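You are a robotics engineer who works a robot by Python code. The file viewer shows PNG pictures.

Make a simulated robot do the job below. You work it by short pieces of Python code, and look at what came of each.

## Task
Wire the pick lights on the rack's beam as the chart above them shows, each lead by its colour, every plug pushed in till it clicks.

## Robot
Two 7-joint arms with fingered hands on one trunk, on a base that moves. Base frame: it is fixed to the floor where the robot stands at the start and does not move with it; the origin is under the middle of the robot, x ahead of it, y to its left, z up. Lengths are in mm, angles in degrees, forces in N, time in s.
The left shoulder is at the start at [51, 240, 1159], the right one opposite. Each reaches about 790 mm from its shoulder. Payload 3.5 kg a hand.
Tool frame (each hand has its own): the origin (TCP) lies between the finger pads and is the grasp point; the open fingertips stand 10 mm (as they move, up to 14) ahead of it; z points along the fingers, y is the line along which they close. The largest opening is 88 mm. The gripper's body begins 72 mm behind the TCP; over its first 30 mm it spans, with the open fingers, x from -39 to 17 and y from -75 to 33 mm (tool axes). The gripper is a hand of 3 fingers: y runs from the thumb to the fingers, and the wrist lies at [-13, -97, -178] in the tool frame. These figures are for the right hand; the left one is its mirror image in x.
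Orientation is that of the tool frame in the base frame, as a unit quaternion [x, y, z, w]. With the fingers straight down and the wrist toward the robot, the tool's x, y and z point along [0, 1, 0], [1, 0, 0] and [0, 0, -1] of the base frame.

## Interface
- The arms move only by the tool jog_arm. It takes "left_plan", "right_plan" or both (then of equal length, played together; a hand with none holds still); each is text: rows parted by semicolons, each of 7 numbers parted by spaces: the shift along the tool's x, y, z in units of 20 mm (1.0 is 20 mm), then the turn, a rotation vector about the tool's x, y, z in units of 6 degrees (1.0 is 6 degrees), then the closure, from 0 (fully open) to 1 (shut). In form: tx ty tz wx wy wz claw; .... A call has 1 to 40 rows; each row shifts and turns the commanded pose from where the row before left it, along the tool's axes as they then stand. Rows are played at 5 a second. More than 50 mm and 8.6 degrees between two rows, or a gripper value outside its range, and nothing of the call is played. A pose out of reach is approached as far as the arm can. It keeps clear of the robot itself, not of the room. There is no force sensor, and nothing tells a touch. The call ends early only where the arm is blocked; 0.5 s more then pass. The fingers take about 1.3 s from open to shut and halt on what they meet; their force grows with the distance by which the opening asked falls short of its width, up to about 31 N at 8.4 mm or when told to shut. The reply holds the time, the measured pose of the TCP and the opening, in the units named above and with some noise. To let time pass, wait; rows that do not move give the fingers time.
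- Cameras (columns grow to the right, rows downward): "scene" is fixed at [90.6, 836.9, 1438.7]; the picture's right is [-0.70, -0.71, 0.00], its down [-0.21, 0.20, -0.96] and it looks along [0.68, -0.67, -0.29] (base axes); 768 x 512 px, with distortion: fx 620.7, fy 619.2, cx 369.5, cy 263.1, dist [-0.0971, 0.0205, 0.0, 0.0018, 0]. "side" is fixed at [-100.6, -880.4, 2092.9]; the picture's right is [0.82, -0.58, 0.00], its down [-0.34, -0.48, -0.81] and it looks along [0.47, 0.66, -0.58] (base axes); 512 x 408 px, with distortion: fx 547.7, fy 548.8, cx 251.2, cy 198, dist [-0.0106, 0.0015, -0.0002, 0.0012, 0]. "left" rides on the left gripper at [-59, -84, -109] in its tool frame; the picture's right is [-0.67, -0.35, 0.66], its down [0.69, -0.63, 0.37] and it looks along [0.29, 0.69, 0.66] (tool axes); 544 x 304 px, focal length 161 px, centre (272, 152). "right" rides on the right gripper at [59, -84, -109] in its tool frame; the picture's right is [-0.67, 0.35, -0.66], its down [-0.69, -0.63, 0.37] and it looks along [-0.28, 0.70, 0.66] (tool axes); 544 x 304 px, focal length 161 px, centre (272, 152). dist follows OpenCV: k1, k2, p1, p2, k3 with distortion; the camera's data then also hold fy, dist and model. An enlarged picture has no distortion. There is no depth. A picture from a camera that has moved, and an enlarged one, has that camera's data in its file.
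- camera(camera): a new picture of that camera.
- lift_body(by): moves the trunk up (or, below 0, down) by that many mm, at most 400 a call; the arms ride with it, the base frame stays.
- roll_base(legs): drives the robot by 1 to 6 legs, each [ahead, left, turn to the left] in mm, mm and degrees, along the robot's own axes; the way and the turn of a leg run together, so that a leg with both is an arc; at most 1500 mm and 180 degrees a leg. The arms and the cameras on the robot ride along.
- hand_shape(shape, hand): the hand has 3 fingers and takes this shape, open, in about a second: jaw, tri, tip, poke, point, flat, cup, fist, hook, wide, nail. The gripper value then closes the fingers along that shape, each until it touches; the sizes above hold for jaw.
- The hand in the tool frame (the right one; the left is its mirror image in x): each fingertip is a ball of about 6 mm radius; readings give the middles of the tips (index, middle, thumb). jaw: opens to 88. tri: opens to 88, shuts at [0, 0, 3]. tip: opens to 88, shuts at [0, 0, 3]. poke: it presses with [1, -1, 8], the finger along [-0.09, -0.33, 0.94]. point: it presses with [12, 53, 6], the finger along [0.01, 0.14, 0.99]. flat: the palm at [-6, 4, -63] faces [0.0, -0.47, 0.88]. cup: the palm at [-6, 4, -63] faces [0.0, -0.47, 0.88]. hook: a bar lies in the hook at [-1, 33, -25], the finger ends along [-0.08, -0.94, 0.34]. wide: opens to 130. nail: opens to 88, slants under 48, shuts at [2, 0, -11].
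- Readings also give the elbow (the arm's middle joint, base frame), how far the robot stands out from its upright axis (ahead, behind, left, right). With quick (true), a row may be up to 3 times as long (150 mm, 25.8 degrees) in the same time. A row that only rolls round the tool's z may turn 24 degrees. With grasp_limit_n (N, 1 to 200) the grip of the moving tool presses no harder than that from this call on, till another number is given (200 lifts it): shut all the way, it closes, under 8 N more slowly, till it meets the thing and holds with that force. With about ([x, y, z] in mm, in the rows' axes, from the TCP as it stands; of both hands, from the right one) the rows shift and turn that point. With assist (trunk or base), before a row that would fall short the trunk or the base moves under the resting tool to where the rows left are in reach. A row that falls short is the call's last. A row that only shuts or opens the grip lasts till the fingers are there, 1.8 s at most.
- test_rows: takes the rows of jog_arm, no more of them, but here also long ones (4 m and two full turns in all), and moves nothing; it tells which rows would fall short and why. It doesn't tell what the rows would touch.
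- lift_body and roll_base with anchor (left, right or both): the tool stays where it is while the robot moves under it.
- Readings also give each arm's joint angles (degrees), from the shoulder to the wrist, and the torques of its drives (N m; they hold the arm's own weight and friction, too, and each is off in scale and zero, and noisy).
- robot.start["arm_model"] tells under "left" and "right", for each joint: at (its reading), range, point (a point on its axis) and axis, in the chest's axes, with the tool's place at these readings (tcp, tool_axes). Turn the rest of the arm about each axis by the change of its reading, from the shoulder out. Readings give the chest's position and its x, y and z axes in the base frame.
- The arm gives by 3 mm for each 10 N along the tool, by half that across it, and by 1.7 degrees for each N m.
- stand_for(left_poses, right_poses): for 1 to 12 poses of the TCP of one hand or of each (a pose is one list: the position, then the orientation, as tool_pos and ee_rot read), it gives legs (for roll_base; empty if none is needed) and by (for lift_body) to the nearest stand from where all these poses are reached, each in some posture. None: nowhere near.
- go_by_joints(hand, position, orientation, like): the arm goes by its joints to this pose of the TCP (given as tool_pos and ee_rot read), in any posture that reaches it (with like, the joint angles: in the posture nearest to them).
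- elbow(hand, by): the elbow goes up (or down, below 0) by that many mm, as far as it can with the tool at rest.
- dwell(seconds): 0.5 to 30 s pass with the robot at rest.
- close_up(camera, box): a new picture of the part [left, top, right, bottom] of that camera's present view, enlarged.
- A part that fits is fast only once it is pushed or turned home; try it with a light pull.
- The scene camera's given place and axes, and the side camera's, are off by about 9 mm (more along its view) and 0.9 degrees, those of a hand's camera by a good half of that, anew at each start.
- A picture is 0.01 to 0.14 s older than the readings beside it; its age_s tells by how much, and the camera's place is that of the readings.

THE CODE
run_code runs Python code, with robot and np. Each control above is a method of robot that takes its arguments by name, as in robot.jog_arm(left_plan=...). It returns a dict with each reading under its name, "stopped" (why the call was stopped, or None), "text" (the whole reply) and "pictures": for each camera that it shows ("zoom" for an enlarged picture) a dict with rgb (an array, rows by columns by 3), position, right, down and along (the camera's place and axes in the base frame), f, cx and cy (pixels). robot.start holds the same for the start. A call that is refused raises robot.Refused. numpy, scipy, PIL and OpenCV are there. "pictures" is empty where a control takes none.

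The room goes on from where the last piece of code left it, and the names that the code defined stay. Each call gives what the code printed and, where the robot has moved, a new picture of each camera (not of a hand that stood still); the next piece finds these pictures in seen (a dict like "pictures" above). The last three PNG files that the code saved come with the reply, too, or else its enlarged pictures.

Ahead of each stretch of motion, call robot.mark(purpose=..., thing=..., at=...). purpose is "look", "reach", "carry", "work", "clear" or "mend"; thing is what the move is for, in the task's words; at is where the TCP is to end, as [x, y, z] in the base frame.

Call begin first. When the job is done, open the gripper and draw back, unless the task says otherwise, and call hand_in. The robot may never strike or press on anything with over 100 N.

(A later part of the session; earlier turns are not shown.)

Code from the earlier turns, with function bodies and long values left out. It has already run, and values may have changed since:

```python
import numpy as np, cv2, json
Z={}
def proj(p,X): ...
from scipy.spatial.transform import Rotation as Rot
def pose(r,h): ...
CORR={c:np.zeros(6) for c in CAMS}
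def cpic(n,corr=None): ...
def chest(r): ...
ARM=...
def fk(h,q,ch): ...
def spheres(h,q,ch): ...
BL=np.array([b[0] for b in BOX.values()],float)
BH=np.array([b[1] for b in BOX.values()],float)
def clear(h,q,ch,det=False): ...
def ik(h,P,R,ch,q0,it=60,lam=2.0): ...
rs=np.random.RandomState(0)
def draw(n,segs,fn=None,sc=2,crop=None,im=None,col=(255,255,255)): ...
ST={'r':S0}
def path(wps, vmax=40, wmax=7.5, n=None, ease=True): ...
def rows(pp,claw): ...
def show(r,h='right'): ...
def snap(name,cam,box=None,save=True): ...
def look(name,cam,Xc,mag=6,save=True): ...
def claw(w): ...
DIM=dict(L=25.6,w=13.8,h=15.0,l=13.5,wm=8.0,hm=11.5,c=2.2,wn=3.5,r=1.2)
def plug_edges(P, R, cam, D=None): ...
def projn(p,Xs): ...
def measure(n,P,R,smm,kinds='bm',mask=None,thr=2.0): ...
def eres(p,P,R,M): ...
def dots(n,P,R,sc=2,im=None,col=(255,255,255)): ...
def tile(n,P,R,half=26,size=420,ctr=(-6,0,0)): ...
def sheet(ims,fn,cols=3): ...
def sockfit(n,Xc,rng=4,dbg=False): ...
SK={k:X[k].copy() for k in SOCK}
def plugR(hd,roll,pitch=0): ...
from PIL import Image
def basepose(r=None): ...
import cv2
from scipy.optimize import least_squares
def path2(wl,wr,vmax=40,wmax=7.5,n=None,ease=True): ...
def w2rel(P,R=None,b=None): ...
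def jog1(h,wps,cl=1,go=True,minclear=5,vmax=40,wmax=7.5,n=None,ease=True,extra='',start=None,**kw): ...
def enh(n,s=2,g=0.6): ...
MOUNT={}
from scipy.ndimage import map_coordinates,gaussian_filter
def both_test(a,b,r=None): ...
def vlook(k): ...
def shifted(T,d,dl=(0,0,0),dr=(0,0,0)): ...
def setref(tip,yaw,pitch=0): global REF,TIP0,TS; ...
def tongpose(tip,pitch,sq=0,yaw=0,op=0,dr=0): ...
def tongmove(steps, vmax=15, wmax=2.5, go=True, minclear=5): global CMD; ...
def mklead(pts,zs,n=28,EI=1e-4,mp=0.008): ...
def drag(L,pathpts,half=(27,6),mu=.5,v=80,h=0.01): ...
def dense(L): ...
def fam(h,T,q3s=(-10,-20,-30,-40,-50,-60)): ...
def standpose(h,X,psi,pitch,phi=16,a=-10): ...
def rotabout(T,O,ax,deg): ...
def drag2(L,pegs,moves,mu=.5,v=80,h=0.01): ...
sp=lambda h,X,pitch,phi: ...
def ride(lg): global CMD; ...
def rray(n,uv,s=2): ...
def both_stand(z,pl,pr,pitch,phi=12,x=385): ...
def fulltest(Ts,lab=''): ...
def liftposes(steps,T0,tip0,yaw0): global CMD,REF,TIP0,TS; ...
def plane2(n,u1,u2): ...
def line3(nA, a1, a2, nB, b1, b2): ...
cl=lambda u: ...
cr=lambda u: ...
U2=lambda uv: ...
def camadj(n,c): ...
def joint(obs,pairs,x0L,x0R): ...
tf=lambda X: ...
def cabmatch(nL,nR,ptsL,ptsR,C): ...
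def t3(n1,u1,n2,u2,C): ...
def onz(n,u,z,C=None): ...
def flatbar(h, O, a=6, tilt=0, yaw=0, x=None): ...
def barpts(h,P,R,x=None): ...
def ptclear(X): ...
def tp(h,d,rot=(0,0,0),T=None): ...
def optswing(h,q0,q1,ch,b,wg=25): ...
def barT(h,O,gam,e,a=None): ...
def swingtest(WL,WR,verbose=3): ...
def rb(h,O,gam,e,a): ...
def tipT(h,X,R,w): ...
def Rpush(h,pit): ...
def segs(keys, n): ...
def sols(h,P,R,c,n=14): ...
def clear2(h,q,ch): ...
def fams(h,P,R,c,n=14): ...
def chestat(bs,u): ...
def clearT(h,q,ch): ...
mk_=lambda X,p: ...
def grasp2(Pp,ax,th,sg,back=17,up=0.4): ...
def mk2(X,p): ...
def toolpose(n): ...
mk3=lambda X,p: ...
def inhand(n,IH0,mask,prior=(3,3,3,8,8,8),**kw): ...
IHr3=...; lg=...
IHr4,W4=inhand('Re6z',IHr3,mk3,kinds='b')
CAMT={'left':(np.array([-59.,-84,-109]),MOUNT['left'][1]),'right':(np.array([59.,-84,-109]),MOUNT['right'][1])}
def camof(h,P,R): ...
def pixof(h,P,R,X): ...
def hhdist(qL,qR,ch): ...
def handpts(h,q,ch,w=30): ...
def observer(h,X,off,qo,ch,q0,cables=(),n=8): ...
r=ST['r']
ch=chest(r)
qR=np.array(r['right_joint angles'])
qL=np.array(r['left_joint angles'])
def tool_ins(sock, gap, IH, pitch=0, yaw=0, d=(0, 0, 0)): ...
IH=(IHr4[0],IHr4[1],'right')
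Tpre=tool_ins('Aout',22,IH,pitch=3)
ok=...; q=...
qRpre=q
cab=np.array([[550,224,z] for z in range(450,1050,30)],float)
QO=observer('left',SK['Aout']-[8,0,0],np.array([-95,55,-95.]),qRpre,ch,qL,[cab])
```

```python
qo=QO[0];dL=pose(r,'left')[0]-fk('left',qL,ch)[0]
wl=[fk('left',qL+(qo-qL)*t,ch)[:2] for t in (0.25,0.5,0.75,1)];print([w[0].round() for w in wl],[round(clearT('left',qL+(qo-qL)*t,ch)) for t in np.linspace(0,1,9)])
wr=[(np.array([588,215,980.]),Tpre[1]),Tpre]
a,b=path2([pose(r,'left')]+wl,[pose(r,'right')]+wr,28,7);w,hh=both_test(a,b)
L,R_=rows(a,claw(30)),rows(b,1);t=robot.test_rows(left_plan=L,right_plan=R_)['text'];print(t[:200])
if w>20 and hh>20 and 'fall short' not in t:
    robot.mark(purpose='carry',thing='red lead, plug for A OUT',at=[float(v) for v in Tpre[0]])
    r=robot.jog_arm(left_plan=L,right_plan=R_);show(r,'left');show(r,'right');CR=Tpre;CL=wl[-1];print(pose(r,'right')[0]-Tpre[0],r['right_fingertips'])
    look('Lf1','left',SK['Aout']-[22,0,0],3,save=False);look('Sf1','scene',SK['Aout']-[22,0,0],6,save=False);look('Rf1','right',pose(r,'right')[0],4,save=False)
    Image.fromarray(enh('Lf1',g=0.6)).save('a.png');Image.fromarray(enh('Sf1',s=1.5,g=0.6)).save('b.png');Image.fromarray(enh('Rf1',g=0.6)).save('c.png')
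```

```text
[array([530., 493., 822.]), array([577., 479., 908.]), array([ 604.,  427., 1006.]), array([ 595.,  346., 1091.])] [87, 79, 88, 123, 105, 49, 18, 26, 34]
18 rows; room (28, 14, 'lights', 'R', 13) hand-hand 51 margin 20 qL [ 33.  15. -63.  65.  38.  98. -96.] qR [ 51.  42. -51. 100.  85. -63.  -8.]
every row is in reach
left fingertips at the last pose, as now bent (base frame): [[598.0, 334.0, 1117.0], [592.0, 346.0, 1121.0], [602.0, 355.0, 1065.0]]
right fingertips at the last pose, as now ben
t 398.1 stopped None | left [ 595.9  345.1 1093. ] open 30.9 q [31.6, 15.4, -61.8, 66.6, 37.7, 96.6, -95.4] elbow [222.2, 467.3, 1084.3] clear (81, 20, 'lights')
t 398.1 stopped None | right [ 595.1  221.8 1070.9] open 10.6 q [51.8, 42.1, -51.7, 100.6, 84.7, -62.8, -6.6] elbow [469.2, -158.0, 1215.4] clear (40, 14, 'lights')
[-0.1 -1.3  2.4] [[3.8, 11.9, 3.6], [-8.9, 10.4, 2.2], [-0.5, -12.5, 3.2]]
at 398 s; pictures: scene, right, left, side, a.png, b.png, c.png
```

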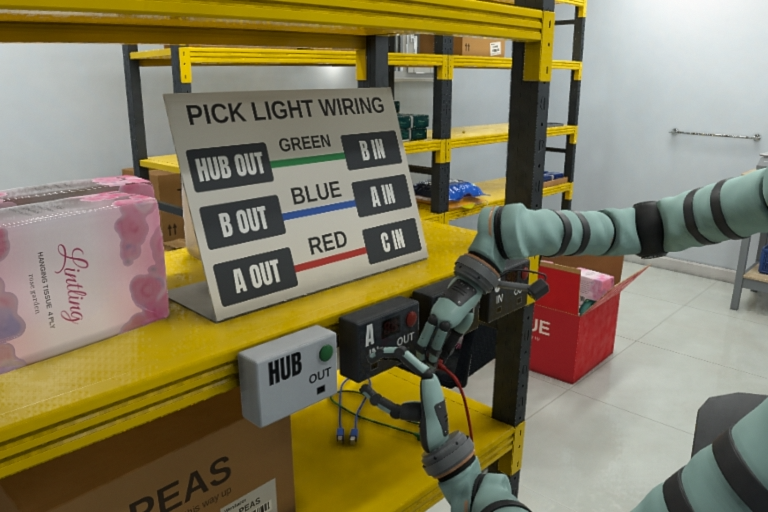

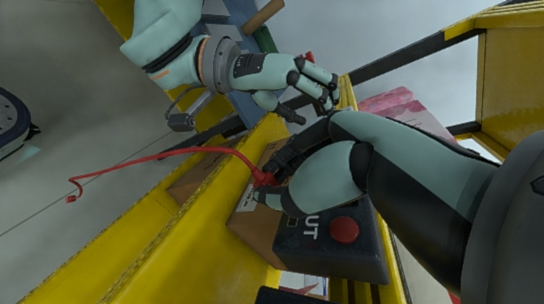

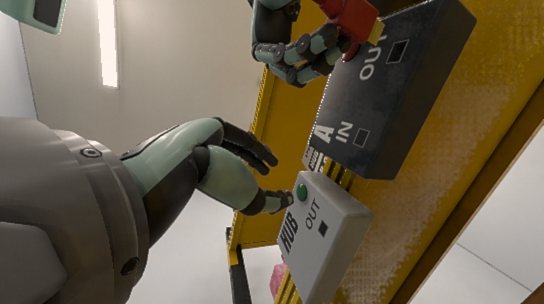

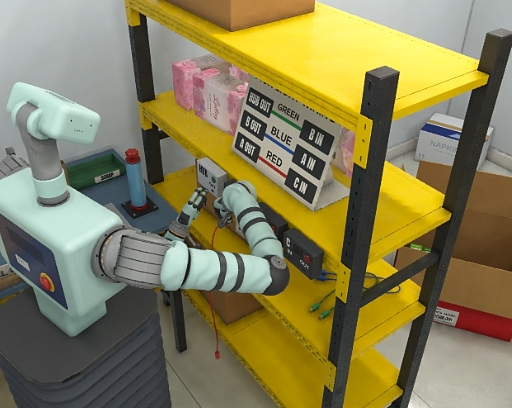

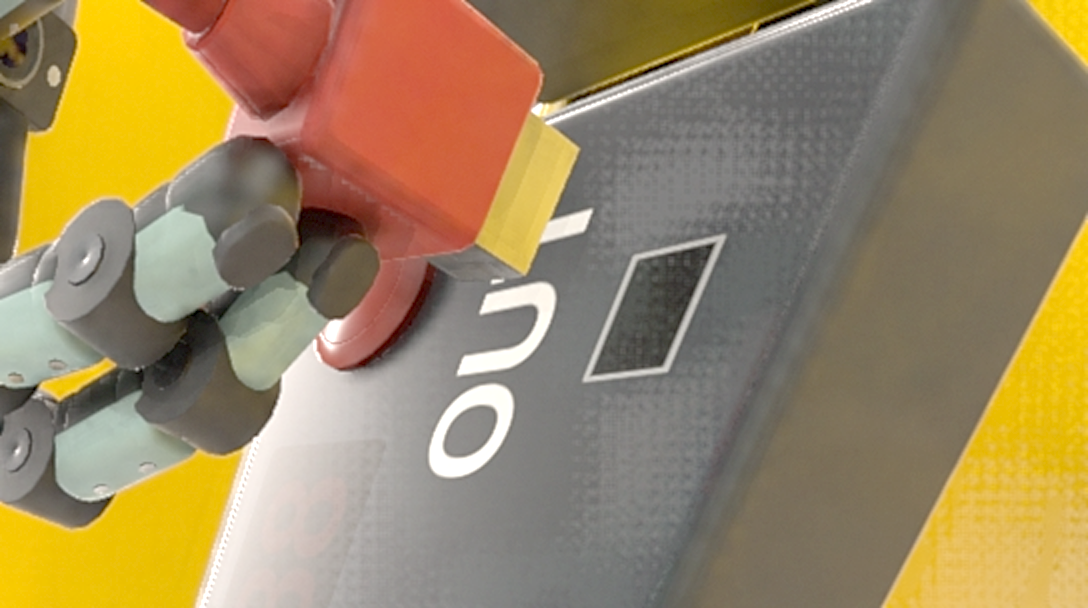

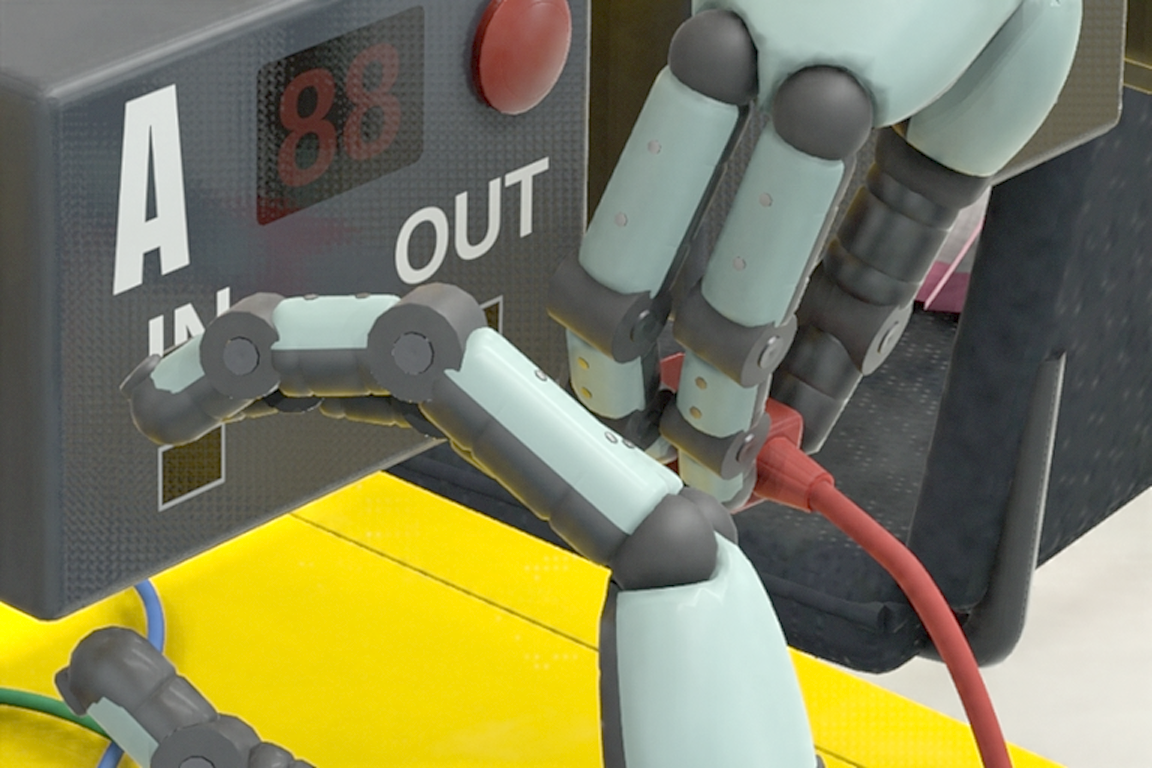

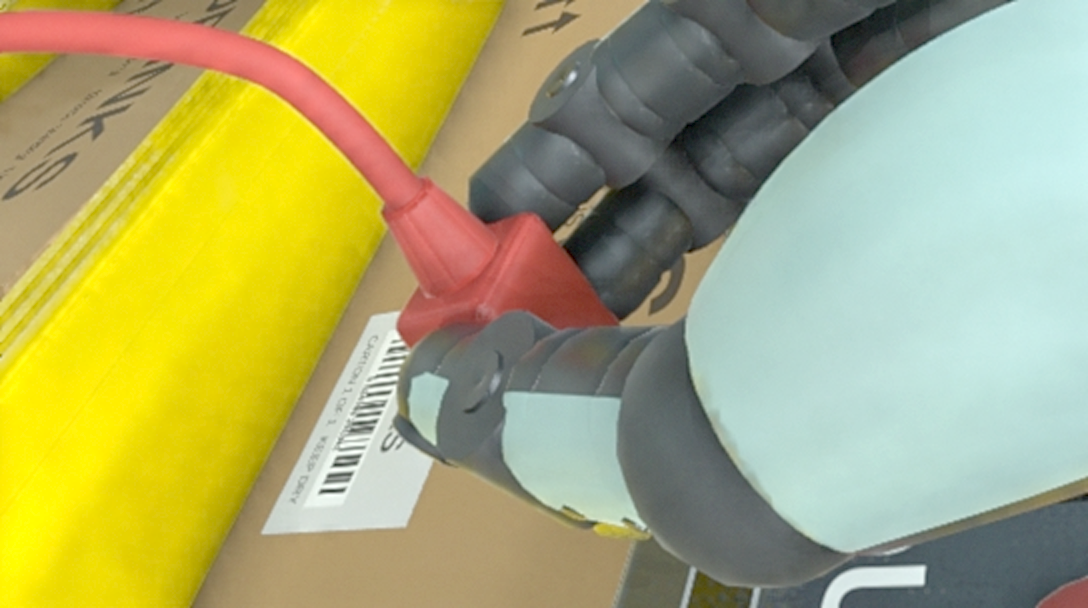

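```python
if 'cpic0' not in globals():cpic0=cpic
OV={}
def cpic(n,corr=None):
    q=cpic0(n,corr)
    if n in OV:q['position']=OV[n][0];q['right'],q['down'],q['along']=OV[n][1].T
    return q
def campose(n):
    q=cpic(n);return q['position'],np.stack([q['right'],q['down'],q['along']],1)
def frame_edges(n,X,hw=6.9,hh=5.0,sr=1.5):
    # ridge points of the socket's light frame
    p=cpic(n);g=Z[n]['rgb'].astype(float).mean(2);out=[];ey=plugR(0.24,0)[:,1];ez=np.array([0,0,1.]);H,W=g.shape
    for nn,tt,h1,h2 in ((ey,ez,hw,hh),(-ey,ez,hw,hh),(ez,ey,hh,hw),(-ez,ey,hh,hw)):
        for t in np.arange(-h2+1.5,h2-1.4,1.5):
            u=np.arange(-sr,sr+.01,.05);G=X+nn*(h1+u)[:,None,None]+tt*(t+np.linspace(-.7,.7,5))[None,:,None];uv,_=projn(p,G.reshape(-1,3))
            if uv.min()<1 or uv[:,0].max()>W-2 or uv[:,1].max()>H-2:continue
            v=map_coordinates(g,[uv[:,1],uv[:,0]],order=1).reshape(len(u),5).mean(1);v=gaussian_filter(v,3);d=v[10:-10]-(v[:-20]+v[20:])/2;j=d.argmax()
            if d[j]>4 and 0<j<len(d)-1:out.append((X+nn*h1+tt*t,tt,np.array(proj(p,X+nn*(h1+u[10+j])+tt*t))))
    return out
def register(ns,socks,prior=(2,2,2,.4,.4,.4),verbose=True):
    # ns: pictures of one camera at rest; socks: (picture, socket name)
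    P0,R0=campose(ns[0])
    for n in ns:OV[n]=(P0,R0)
    def setv(v):
        for n in ns:OV[n]=(P0+v[:3],Rot.from_rotvec(v[3:],degrees=True).as_matrix()@R0)
    cen=[(n,SK[s],np.array(sockfit(n,SK[s],rng=5)[0])) for n,s in socks]
    def f(v):
        setv(v);e=[]
        for n,X,uv in cen:
            p=cpic(n);e+=list((np.array(proj(p,X))-uv)*((X-p['position'])@p['along'])/p['f']/0.3)
        return np.array(e+list(v/prior))
    v=least_squares(f,np.zeros(6)).x;setv(v)
    E=[(n,)+e for n,s in socks for e in frame_edges(n,SK[s])]
    def f2(v):
        setv(v);e=[];pc={n:cpic(n) for n in ns}
        for n,X,tt,uv in E:
            p=pc[n];a=np.array(proj(p,X));t=np.array(proj(p,X+tt))-a;t/=np.linalg.norm(t);w=uv-a;e.append((t[0]*w[1]-t[1]*w[0])*((X-p['position'])@p['along'])/p['f']/(0.15 if n==socks[0][0] else 0.5))
        return np.array(e+list(v/prior))
    s=least_squares(f2,v,loss='soft_l1');setv(s.x)
    if verbose:print('reg',ns[0],s.x.round(2).tolist(),len(E),'rms',np.sqrt((s.fun[:-6]**2).mean()).round(2) if E else None)
    return s.x
look('Lf1b','left',SK['Ain'],6,save=False);look('Lf1c','left',SK['hub'],6,save=False);look('Sf1b','scene',SK['Ain'],6,save=False)
register(['Lf1','Lf1b','Lf1c'],[('Lf1','Aout'),('Lf1b','Ain'),('Lf1c','hub')])
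register(['Sf1','Sf1b'],[('Sf1b','Ain')],prior=(1,1,1,.1,.1,.1))
Pq,Rq=toolpose('Rf1');Pw,Rw=Pq+Rq@IH[0],Rq@IH[1]
def sockdraw(n,s,im,sc=2):
    X=SK[s];ey=plugR(0.24,0)[:,1];c=[X+ey*a*6.9+np.array([0,0,b*5.]) for a,b in ((1,1),(1,-1),(-1,-1),(-1,1))];return draw(n,[(c[i],c[(i+1)%4]) for i in range(4)],sc=sc,im=im,col=(0,255,0))
Image.fromarray(sockdraw('Lf1','Aout',dots('Lf1',Pw,Rw))).save('a.png')
```

```text
reg Lf1 [0.63, 0.96, -2.92, -0.06, -0.31, -0.13] 78 rms 0.3
reg Sf1 [-0.19, 0.37, 0.37, -0.01, 0.02, -0.0] 26 rms 1.5
at 398 s; pictures: a.png
```

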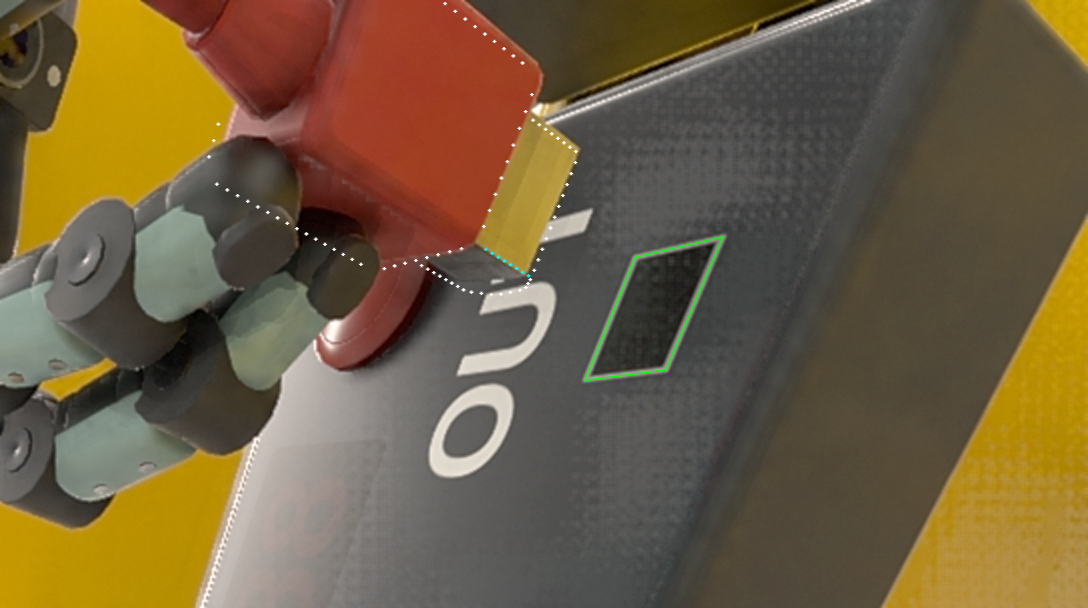

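```python
def fitmulti(masks,P,R,free={},prior=(4,4,4,8,8,8),steps=(1.6,1.0,0.7,0.5,0.4),kinds='bmc',w={}):
    # masks: picture -> f(u,v) true where hidden; free: picture -> sigma of that camera's place
    P0,R0=P.copy(),R.copy();fn=list(free);x=np.zeros(6+3*len(fn));pics={n:cpic(n) for n in masks}
    def g(x,n=None):
        o=x[6+3*fn.index(n):9+3*fn.index(n)] if n in fn else 0
        return P0+R0@x[:3]+o,R0@Rot.from_rotvec(x[3:6],degrees=True).as_matrix()
    pr=np.r_[prior,np.repeat([free[n] for n in fn],3)]
    for s in steps:
        Ms={n:measure(n,*g(x,n),s,kinds,(lambda m:(lambda X,p:m(*proj(p,X))))(masks[n]) if masks[n] else None) for n in masks};sc=max(0.2,s/3)
        def res(x):
            e=np.concatenate([eres(pics[n],*g(x,n),Ms[n])*w.get(n,1) for n in masks if Ms[n]])/sc
            return np.concatenate([np.sign(e)*np.sqrt(np.log1p(e*e)),x/pr])
        x=least_squares(res,x).x
    info={n:(len(Ms[n]),round(float(np.median(np.abs(eres(pics[n],*g(x,n),Ms[n])))),2) if Ms[n] else None) for n in masks}
    return g(x),{n:g(x,n) for n in masks},info,x
def report(sock,P,R):
    nose=P+R[:,0]*DIM['l'];G=plugR(0.24,0);d=G.T@(nose-SK[sock]);e=Rot.from_matrix(G.T@R).as_euler('ZYX',degrees=True)
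    print('nose-socket',d.round(2).tolist(),'yaw %.1f  nose-up %.1f  roll %.1f'%(e[0],-e[1],e[2]));return d
mL=lambda u,v:(u<192 and v>60)
(Pa,Ra),_,info,x=fitmulti({'Lf1':mL},Pw,Rw);report('Aout',Pa,Ra);print(info)
mR=lambda u,v:v>158 and not(u<203 and v<170)
(Pb,Rb),per,info,x=fitmulti({'Lf1':mL,'Rf1':mR},Pa,Ra,free={'Rf1':1.5});report('Aout',Pb,Rb);print(info,x)
report('Aout',Pw,Rw)
Image.fromarray(sockdraw('Lf1','Aout',dots('Lf1',Pb,Rb))).save('a.png')
Image.fromarray(np.hstack([dots('Rf1',*per['Rf1'])[100:608,300:750],cv2.resize(tile('Sf1',Pb,Rb,half=30,size=508),(508,508))])).save('b.png')
```

```text
nose-socket [-23.77, -0.53, -1.09] yaw -0.3  nose-up 5.6  roll 94.0
{'Lf1': (65, 0.05)}
nose-socket [-23.5, -0.66, -0.85] yaw -0.2  nose-up 5.5  roll 94.0
{'Lf1': (65, 0.06), 'Rf1': (20, 0.04)} [ 0.3  0.2  0.1 -0.1  0.1 -0.1  1.6  0.6  1.4]
nose-socket [-22.4, -0.55, -0.47] yaw 0.1  nose-up 2.6  roll 89.9
at 398 s; pictures: a.png, b.png
```

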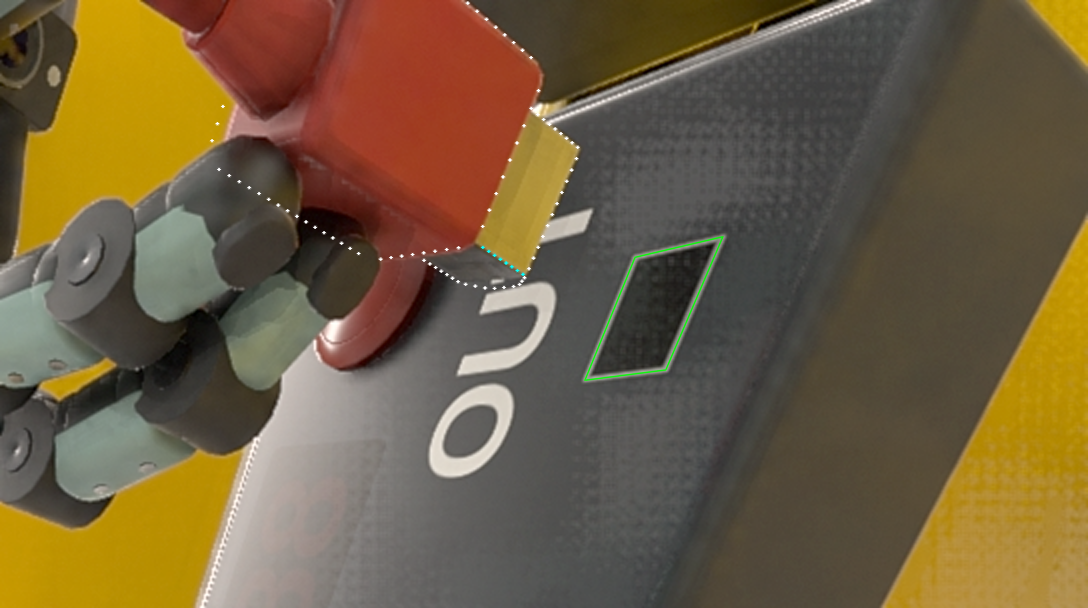

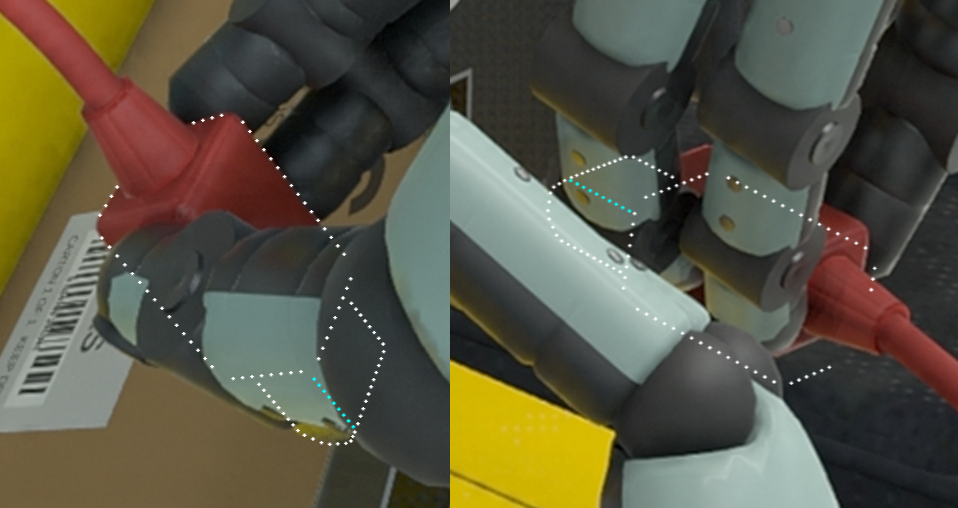

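```python
if 'plug_edges0' not in globals():plug_edges0=plug_edges
CONE=[4.9,3.3,10.]
def plug_edges(P,R,cam,D=None):
    E=plug_edges0(P,R,cam,D);C=R.T@(cam-P);r0,r1,Lc=CONE;L=DIM['L'];sl=(r0-r1)/Lc
    apex=np.array([-L-r0/sl,0,0]);v=C-apex;rho=np.hypot(v[1],v[2]);k=sl*v[0]/rho
    if abs(k)<1:
        ph=np.arctan2(v[2],v[1])
        for s in (1,-1):
            a=ph+s*np.arccos(k);e=np.array([0,np.cos(a),np.sin(a)]);d=np.array([1,0,0])+sl*e;d/=np.linalg.norm(d)
            for t in np.arange(1.,Lc-1.5,1.2):E.append((np.array([-L-Lc+t,0,0])+e*(r1+sl*t),d,'k'))
    return E
Image.fromarray(sockdraw('Sf1','Aout',sockdraw('Sf1','Ain',dots('Sf1',Pb,Rb,sc=1.5),1.5),1.5)).save('a.png')
Image.fromarray(np.hstack([dots('Rf1',*per['Rf1'])[0:508,300:750],dots('Lf1',Pb,Rb)[0:508,100:750]])).save('b.png')
```

```text
at 398 s; pictures: a.png, b.png
```

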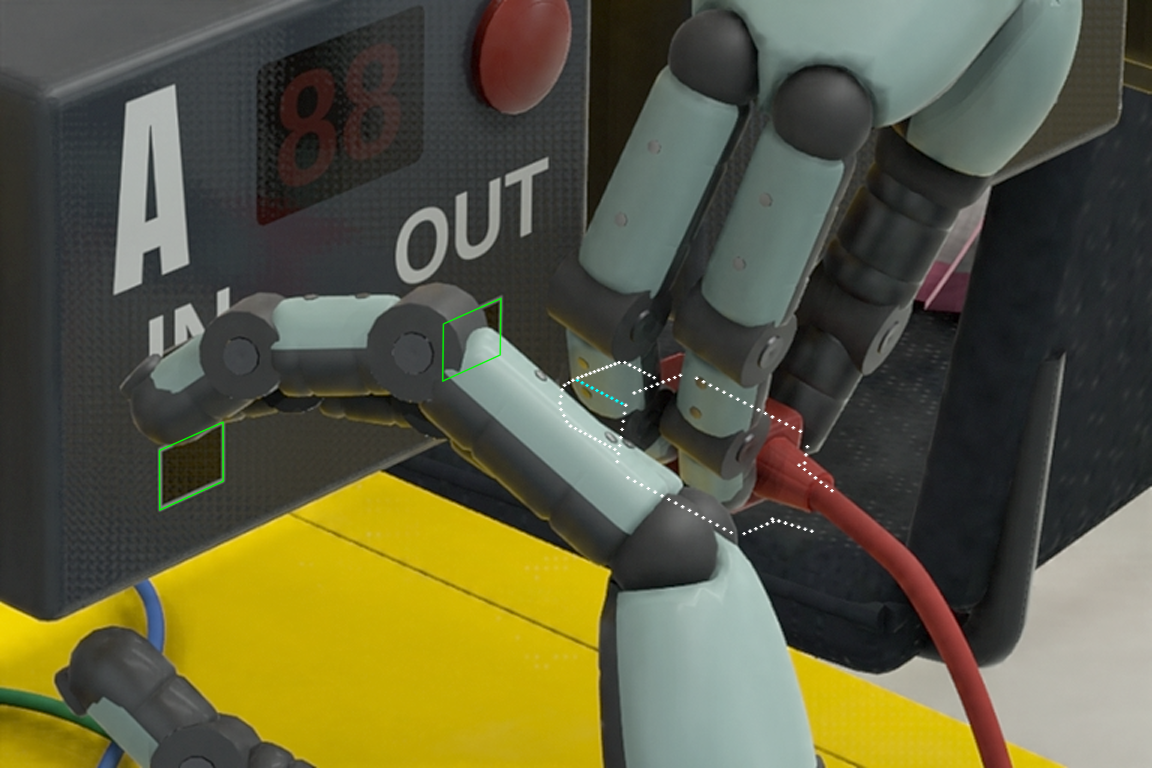

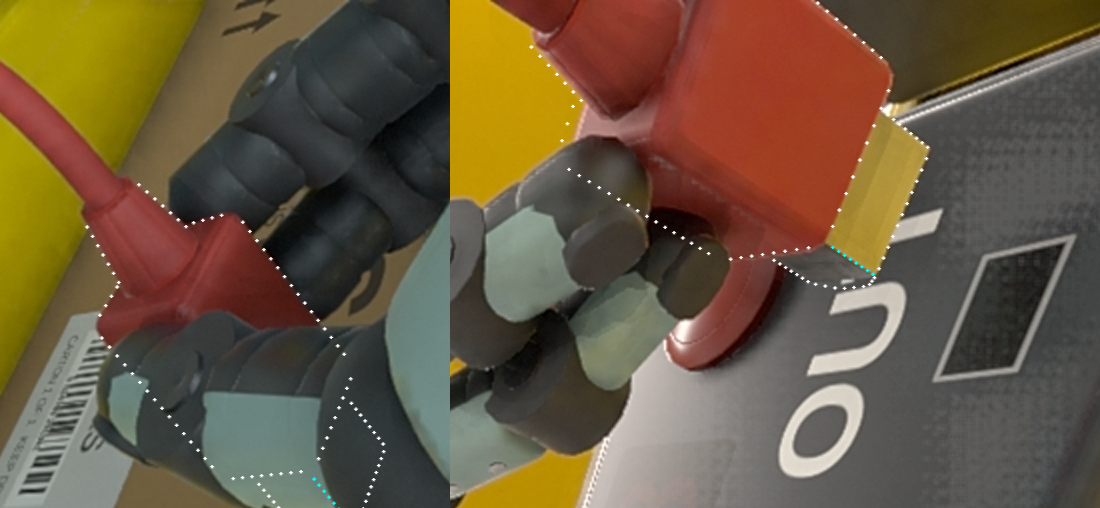

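```python
c=cpic('Lf1')['position'];d=(Pb-c)/np.linalg.norm(Pb-c)
mS=lambda u,v:not(u>515 or (u>500 and v>325) or (441<u<455 and v<240))
mL=lambda u,v:(u<192 and v>66)
(Pc,Rc_),per,info,x=fitmulti({'Lf1':mL,'Rf1':mR,'Sf1':mS},Pb+3.3*d,Rb,free={'Rf1':2.5},kinds='bmck',steps=(1.2,.9,.7,.5,.4),w={'Sf1':1.5});report('Aout',Pc,Rc_);print(info,x)
Image.fromarray(np.hstack([dots('Rf1',*per['Rf1'])[0:508,300:750],dots('Lf1',Pc,Rc_)[0:508,100:750],tile('Sf1',Pc,Rc_,half=30,size=508,ctr=(-15,0,0))])).save('b.png')
```

```text
nose-socket [-21.23, -2.03, 1.55] yaw -0.5  nose-up 5.6  roll 94.2
{'Lf1': (70, 0.07), 'Rf1': (34, 0.05), 'Sf1': (27, 0.11)} [ 0.3  0.1 -0.   0.2 -0.3  0.1 -0.5  2.2 -1.2]
at 398 s; pictures: b.png
```

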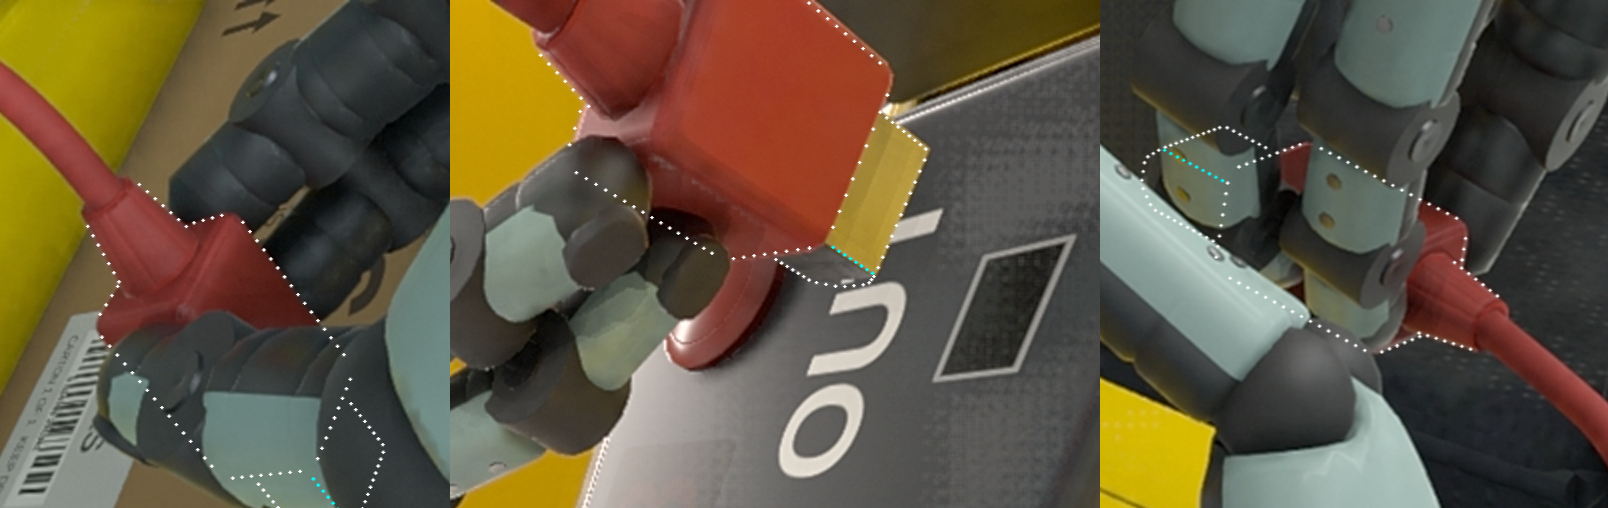

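```python
def plug_target(sock,gap,R_now,pitch=0,yaw=0,d=(0,0)):
    s=np.sign(R_now[2,1]);G=plugR(0.24,0);Rp=plugR(0.24+yaw,90*s,pitch);return SK[sock]+G@np.array([-gap,d[0],d[1]])-Rp[:,0]*DIM['l'],Rp
def carry_to(T,cur_,tgt):
    G=tgt[1]@cur_[1].T;return tgt[0]+G@(T[0]-cur_[0]),G@T[1]
tg=plug_target('Aout',3.0,Rc_,pitch=3.5);Tn=carry_to(CR,(Pc,Rc_),tg);print(Tn[0]-CR[0],Tn[1].round(2))
robot.mark(purpose='work',thing='red plug into A OUT',at=[float(v) for v in Tn[0]+[16,0,0]])
r=jog1('right',[Tn],1,vmax=7,wmax=2,start=CR,minclear=-5)
if r:
    CR=Tn
    def shoot(k,sock,obs='left',own='right',others=()):
        X=SK[sock]-[16,0,0];look('O'+k,obs,X,3,save=False);look('S'+k,'scene',X,6,save=False);look('H'+k,own,pose(ST['r'],own)[0],4,save=False)
    shoot('f2','Aout');OV['Of2']=OV['Lf1'];OV['Sf2']=OV['Sf1']
    Image.fromarray(sockdraw('Of2','Aout',dots('Of2',*tg))).save('a.png');Image.fromarray(sockdraw('Sf2','Ain',dots('Sf2',*tg,sc=1.5),1.5)).save('b.png')
```

```text
[18.3  2.1 -0.5] [[-1.  -0.1  0.2]
 [-0.1  1.   0. ]
 [-0.2  0.  -1. ]]
5 rows; room (21, 19, 'lights', 5) margin 44 q [ 56.  40. -53.  93.  91. -67.  -9.]
t 399.6 stopped None | right [ 613.2  225.4 1069.3] open 10.0 q [56.2, 40.0, -53.3, 93.4, 90.5, -66.9, -8.4] elbow [477.6, -139.6, 1225.1] clear (23, 19, 'lights')
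   err [-0.3  0.2  1.3] [0.1 0.2 0. ] [[4.0, 11.6, 3.8], [-8.9, 10.4, 2.2], [-0.5, -12.5, 3.2]]
at 400 s; pictures: scene, right, side, a.png, b.png
```

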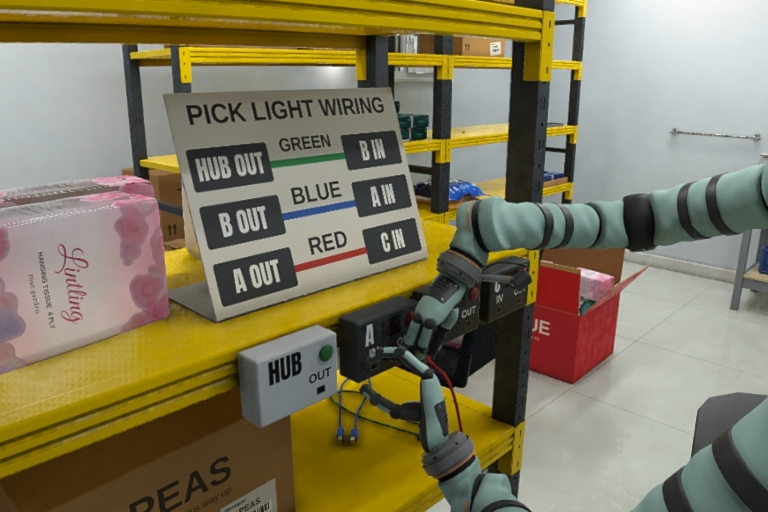

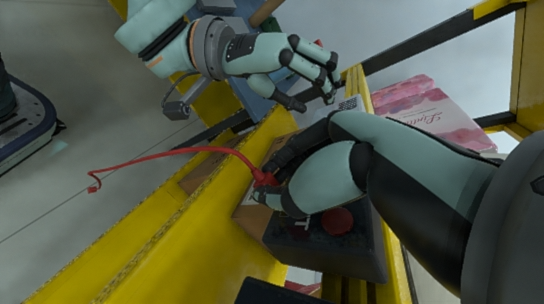

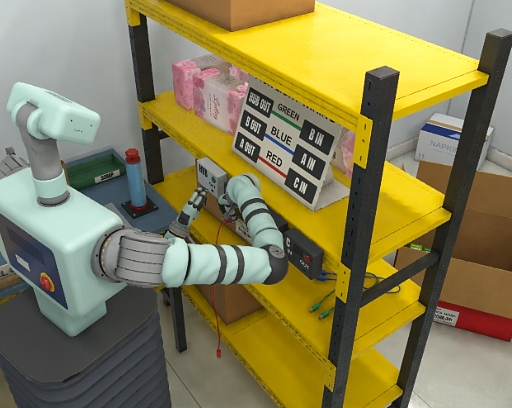

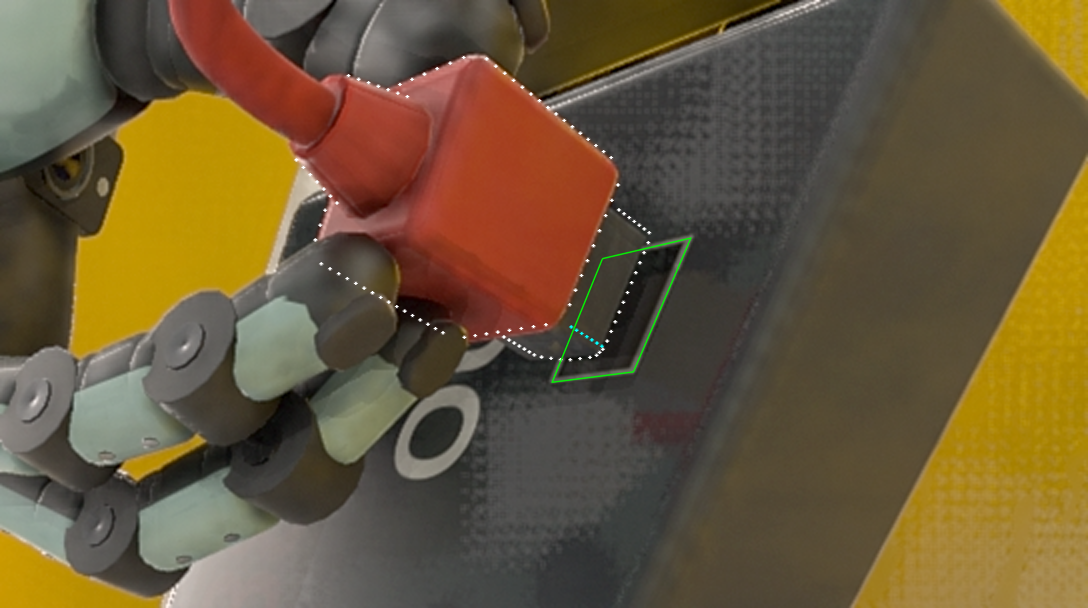

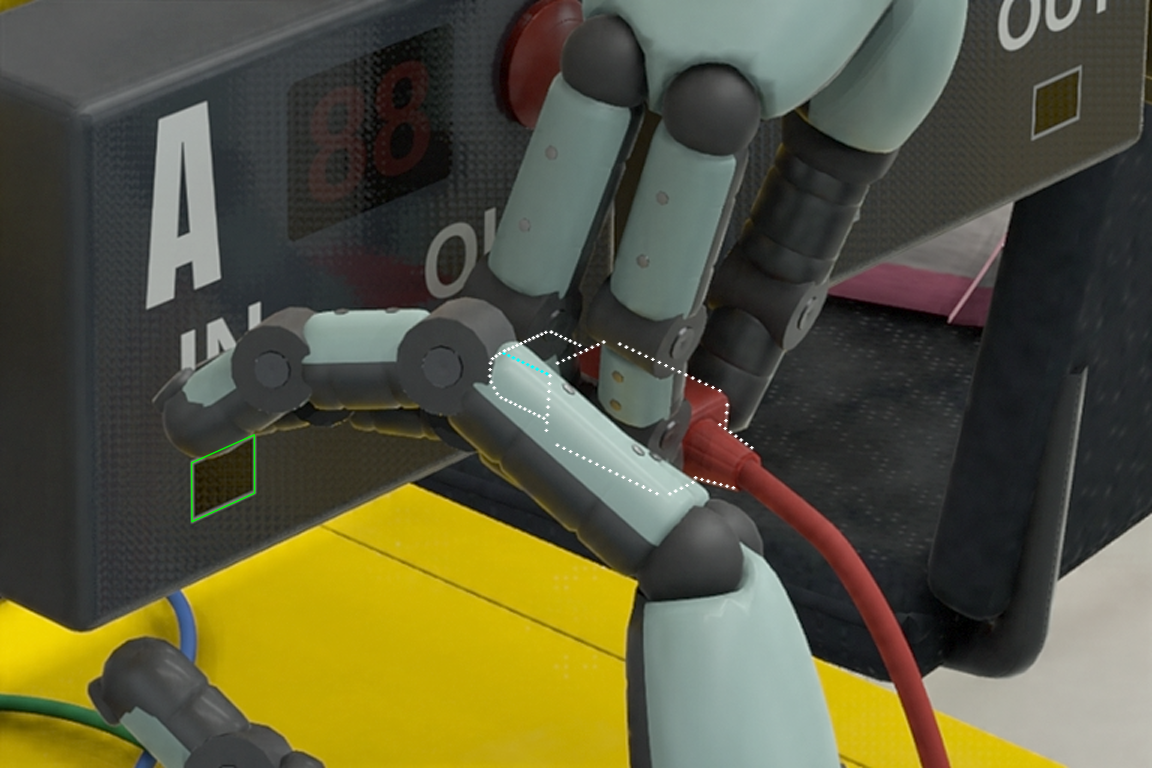

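```python
look('Of2b','left',SK['Ain'],6,save=False);look('Of2c','left',SK['hub'],6,save=False)
register(['Of2','Of2b','Of2c'],[('Of2','Aout'),('Of2b','Ain'),('Of2c','hub')]) if False else None
mL=lambda u,v:(u<236 and v>116)
mS=lambda u,v:not((u>466 and v<300) or (u>462 and v>315) or (385<u<401 and v<238))
(Pc,Rc_),per,info,x=fitmulti({'Of2':mL,'Hf2':mR,'Sf2':mS},*tg,free={'Hf2':2.5},kinds='bk',steps=(1.0,.7,.5,.4),w={'Sf2':1.5});d=report('Aout',Pc,Rc_);print(info,x)
E=frame_edges('Of2',SK['Aout']);p=cpic('Of2');print([np.round((e[2]-proj(p,e[0]))/ (p['f']/150),2).tolist() for e in E][::2])
```

```text
nose-socket [-3.35, 0.41, -0.06] yaw 0.4  nose-up 3.9  roll 89.8
{'Of2': (51, 0.05), 'Hf2': (19, 0.09), 'Sf2': (23, 0.07)} [-0.4 -0.1 -0.3 -0.2  0.4  0.4 -0.1  0.2 -0.2]
[[0.09, -0.21], [0.12, -0.28], [0.11, -0.27], [0.03, -0.08], [0.03, -0.07], [-0.06, 0.01], [-0.22, 0.05], [-0.28, 0.05], [-0.28, 0.05], [-0.27, 0.04]]
at 401 s; pictures: 1038_zoom.png, 1040_zoom.png
```

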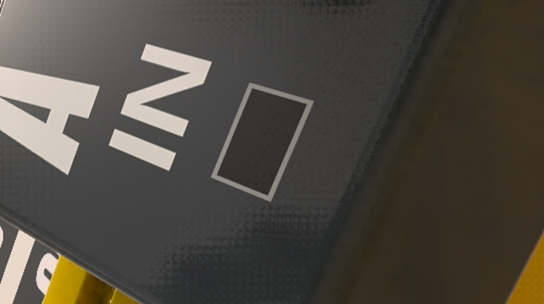

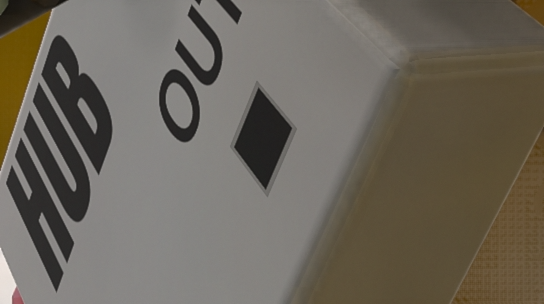

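```python
T1=(CR[0]+[1.5,-0.6,0.1],CR[1]);T2_=(CR[0]+[10.3,-0.55,0.35],CR[1])
pp,cl_=segs([(CR,1),(T1,1),(T2_,1)],[1,4])
r=robot.jog_arm(right_plan=rows(pp,1));show(r,'right');CR=T2_;print(pose(r,'right')[0]-CR[0],r['right_fingertips'],r['right_joint torques'])
shoot('f3','Aout');OV['Of3']=OV['Lf1'];OV['Sf3']=OV['Sf1']
tg=plug_target('Aout',-7,Rc_,pitch=3.9)
Image.fromarray(sockdraw('Of3','Aout',dots('Of3',*tg))).save('a.png');Image.fromarray(sockdraw('Sf3','Ain',dots('Sf3',*tg,sc=1.5),1.5)).save('b.png')
```

```text
t 402.2 stopped None | right [ 620.8  224.4 1069.3] open 10.2 q [56.7, 39.5, -52.9, 91.1, 91.8, -66.9, -10.6] elbow [480.7, -138.3, 1227.3] clear (14, 19, 'lights')
[-3.  -0.2  0.9] [[5.4, 12.0, 3.9], [-8.9, 10.4, 2.2], [0.0, -11.7, 1.9]] [18.93, 3.86, 6.69, 0.91, -0.79, 0.57, -0.09]
at 402 s; pictures: scene, right, side, a.png, b.png
```

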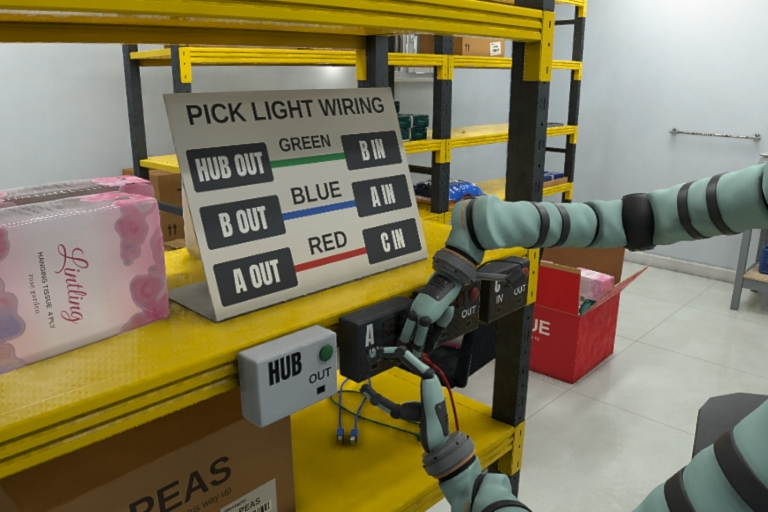

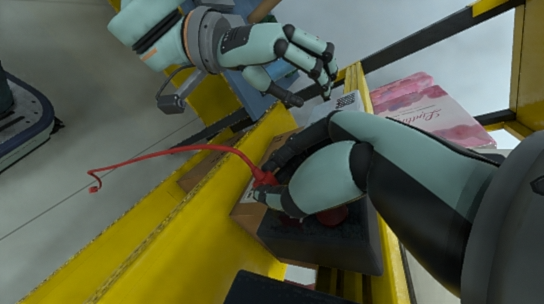

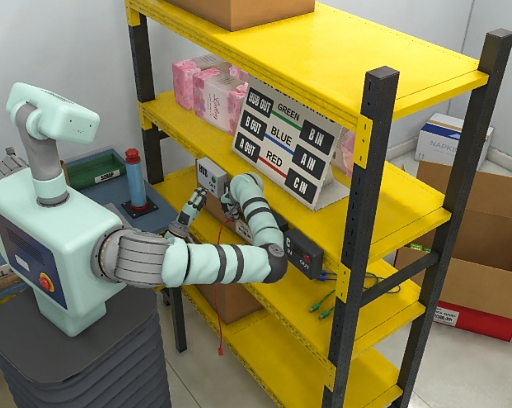

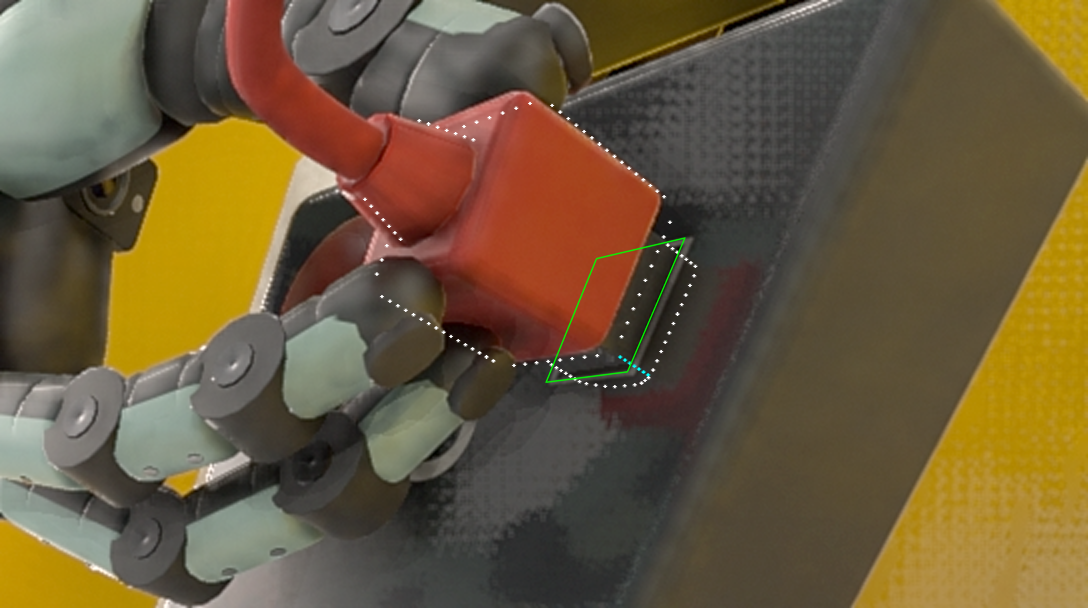

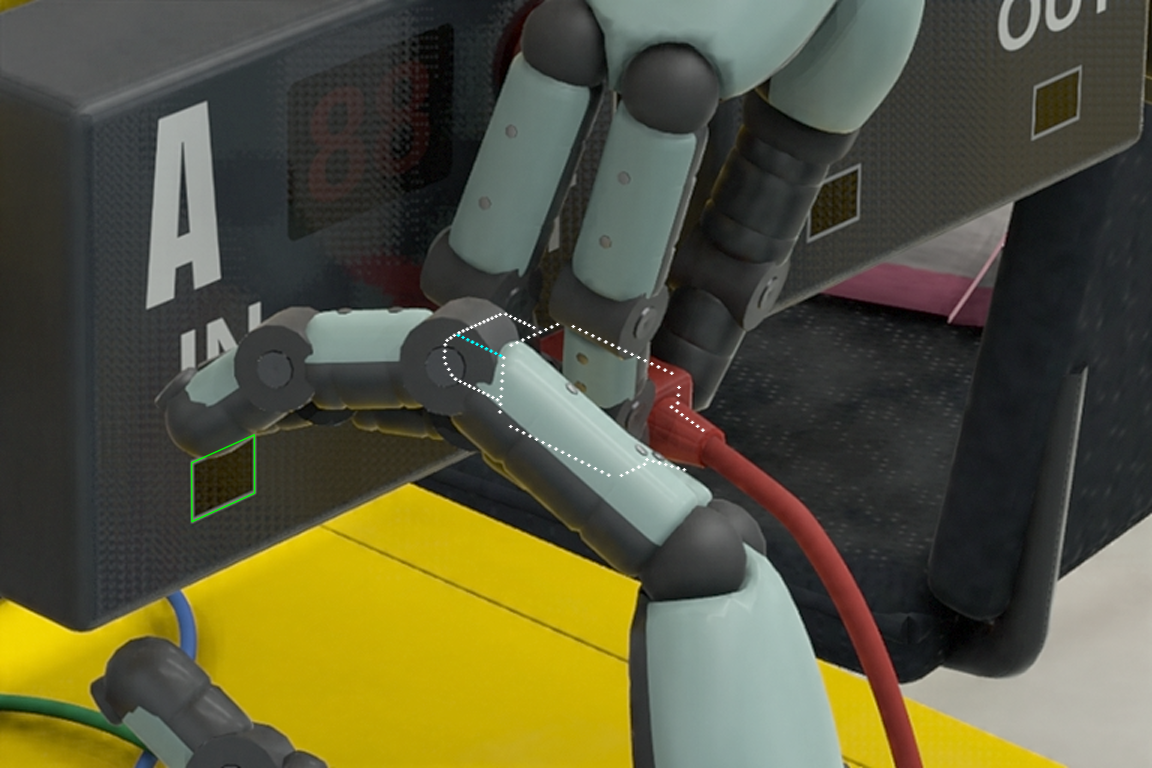

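```python
def reobs(k,sock,others,obs='left'):
    ns=['O'+k]+['O'+k+s for s in others]
    for s in others:look('O'+k+s,obs,SK[s],6,save=False)
    for n in ns:OV[n]=OV[OBS0]
    v=register(ns,[('O'+k+s,s) for s in others],prior=(1,1,1,.15,.15,.15));return v
OBS0='Lf1'
reobs('f3','Aout',['Ain','hub'])
mL=lambda u,v:(u<262 and v>128)
mS=lambda u,v:not((u>440 and v<290) or (u>440 and v>296))
(Pc,Rc_),per,info,x=fitmulti({'Of3':mL,'Hf3':mR,'Sf3':mS},*plug_target('Aout',-5,Rc_,pitch=3.9),free={'Hf3':2.5},kinds='bk',steps=(1.4,1.0,.7,.5,.4),w={'Sf3':1.5});d=report('Aout',Pc,Rc_);print(info,x)
Image.fromarray(np.hstack([dots('Hf3',*per['Hf3'])[0:508,300:750],sockdraw('Of3','Aout',dots('Of3',Pc,Rc_))[0:508,200:850],tile('Sf3',Pc,Rc_,half=30,size=508,ctr=(-15,0,0))])).save('b.png')
Image.fromarray(enh('Of3',s=4,g=0.45)[250:950,900:1600]).save('a.png')
Pq,Rq=toolpose('Hf3');print(Rq.T@(per['Hf3'][0]-Pq),Rq.T@Rc_[:,0],IH[0],IH[1][:,0])
```

```text
reg Of3 [-0.78, -0.01, -0.2, -0.01, -0.1, -0.08] 52 rms 0.37
nose-socket [4.25, -0.62, -0.34] yaw -0.4  nose-up 2.0  roll 87.6
{'Of3': (50, 0.09), 'Hf3': (30, 0.05), 'Sf3': (22, 0.05)} [-0.8  0.2  0.5 -2.5 -0.3 -1.9 -0.5 -0.1  0.1]
[-18.9  -1.8   6.9] [-1.  -0.1  0.2] [-18.3  -1.2   7.9] [-1.  -0.1  0.2]
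at 402 s; pictures: b.png, a.png
```

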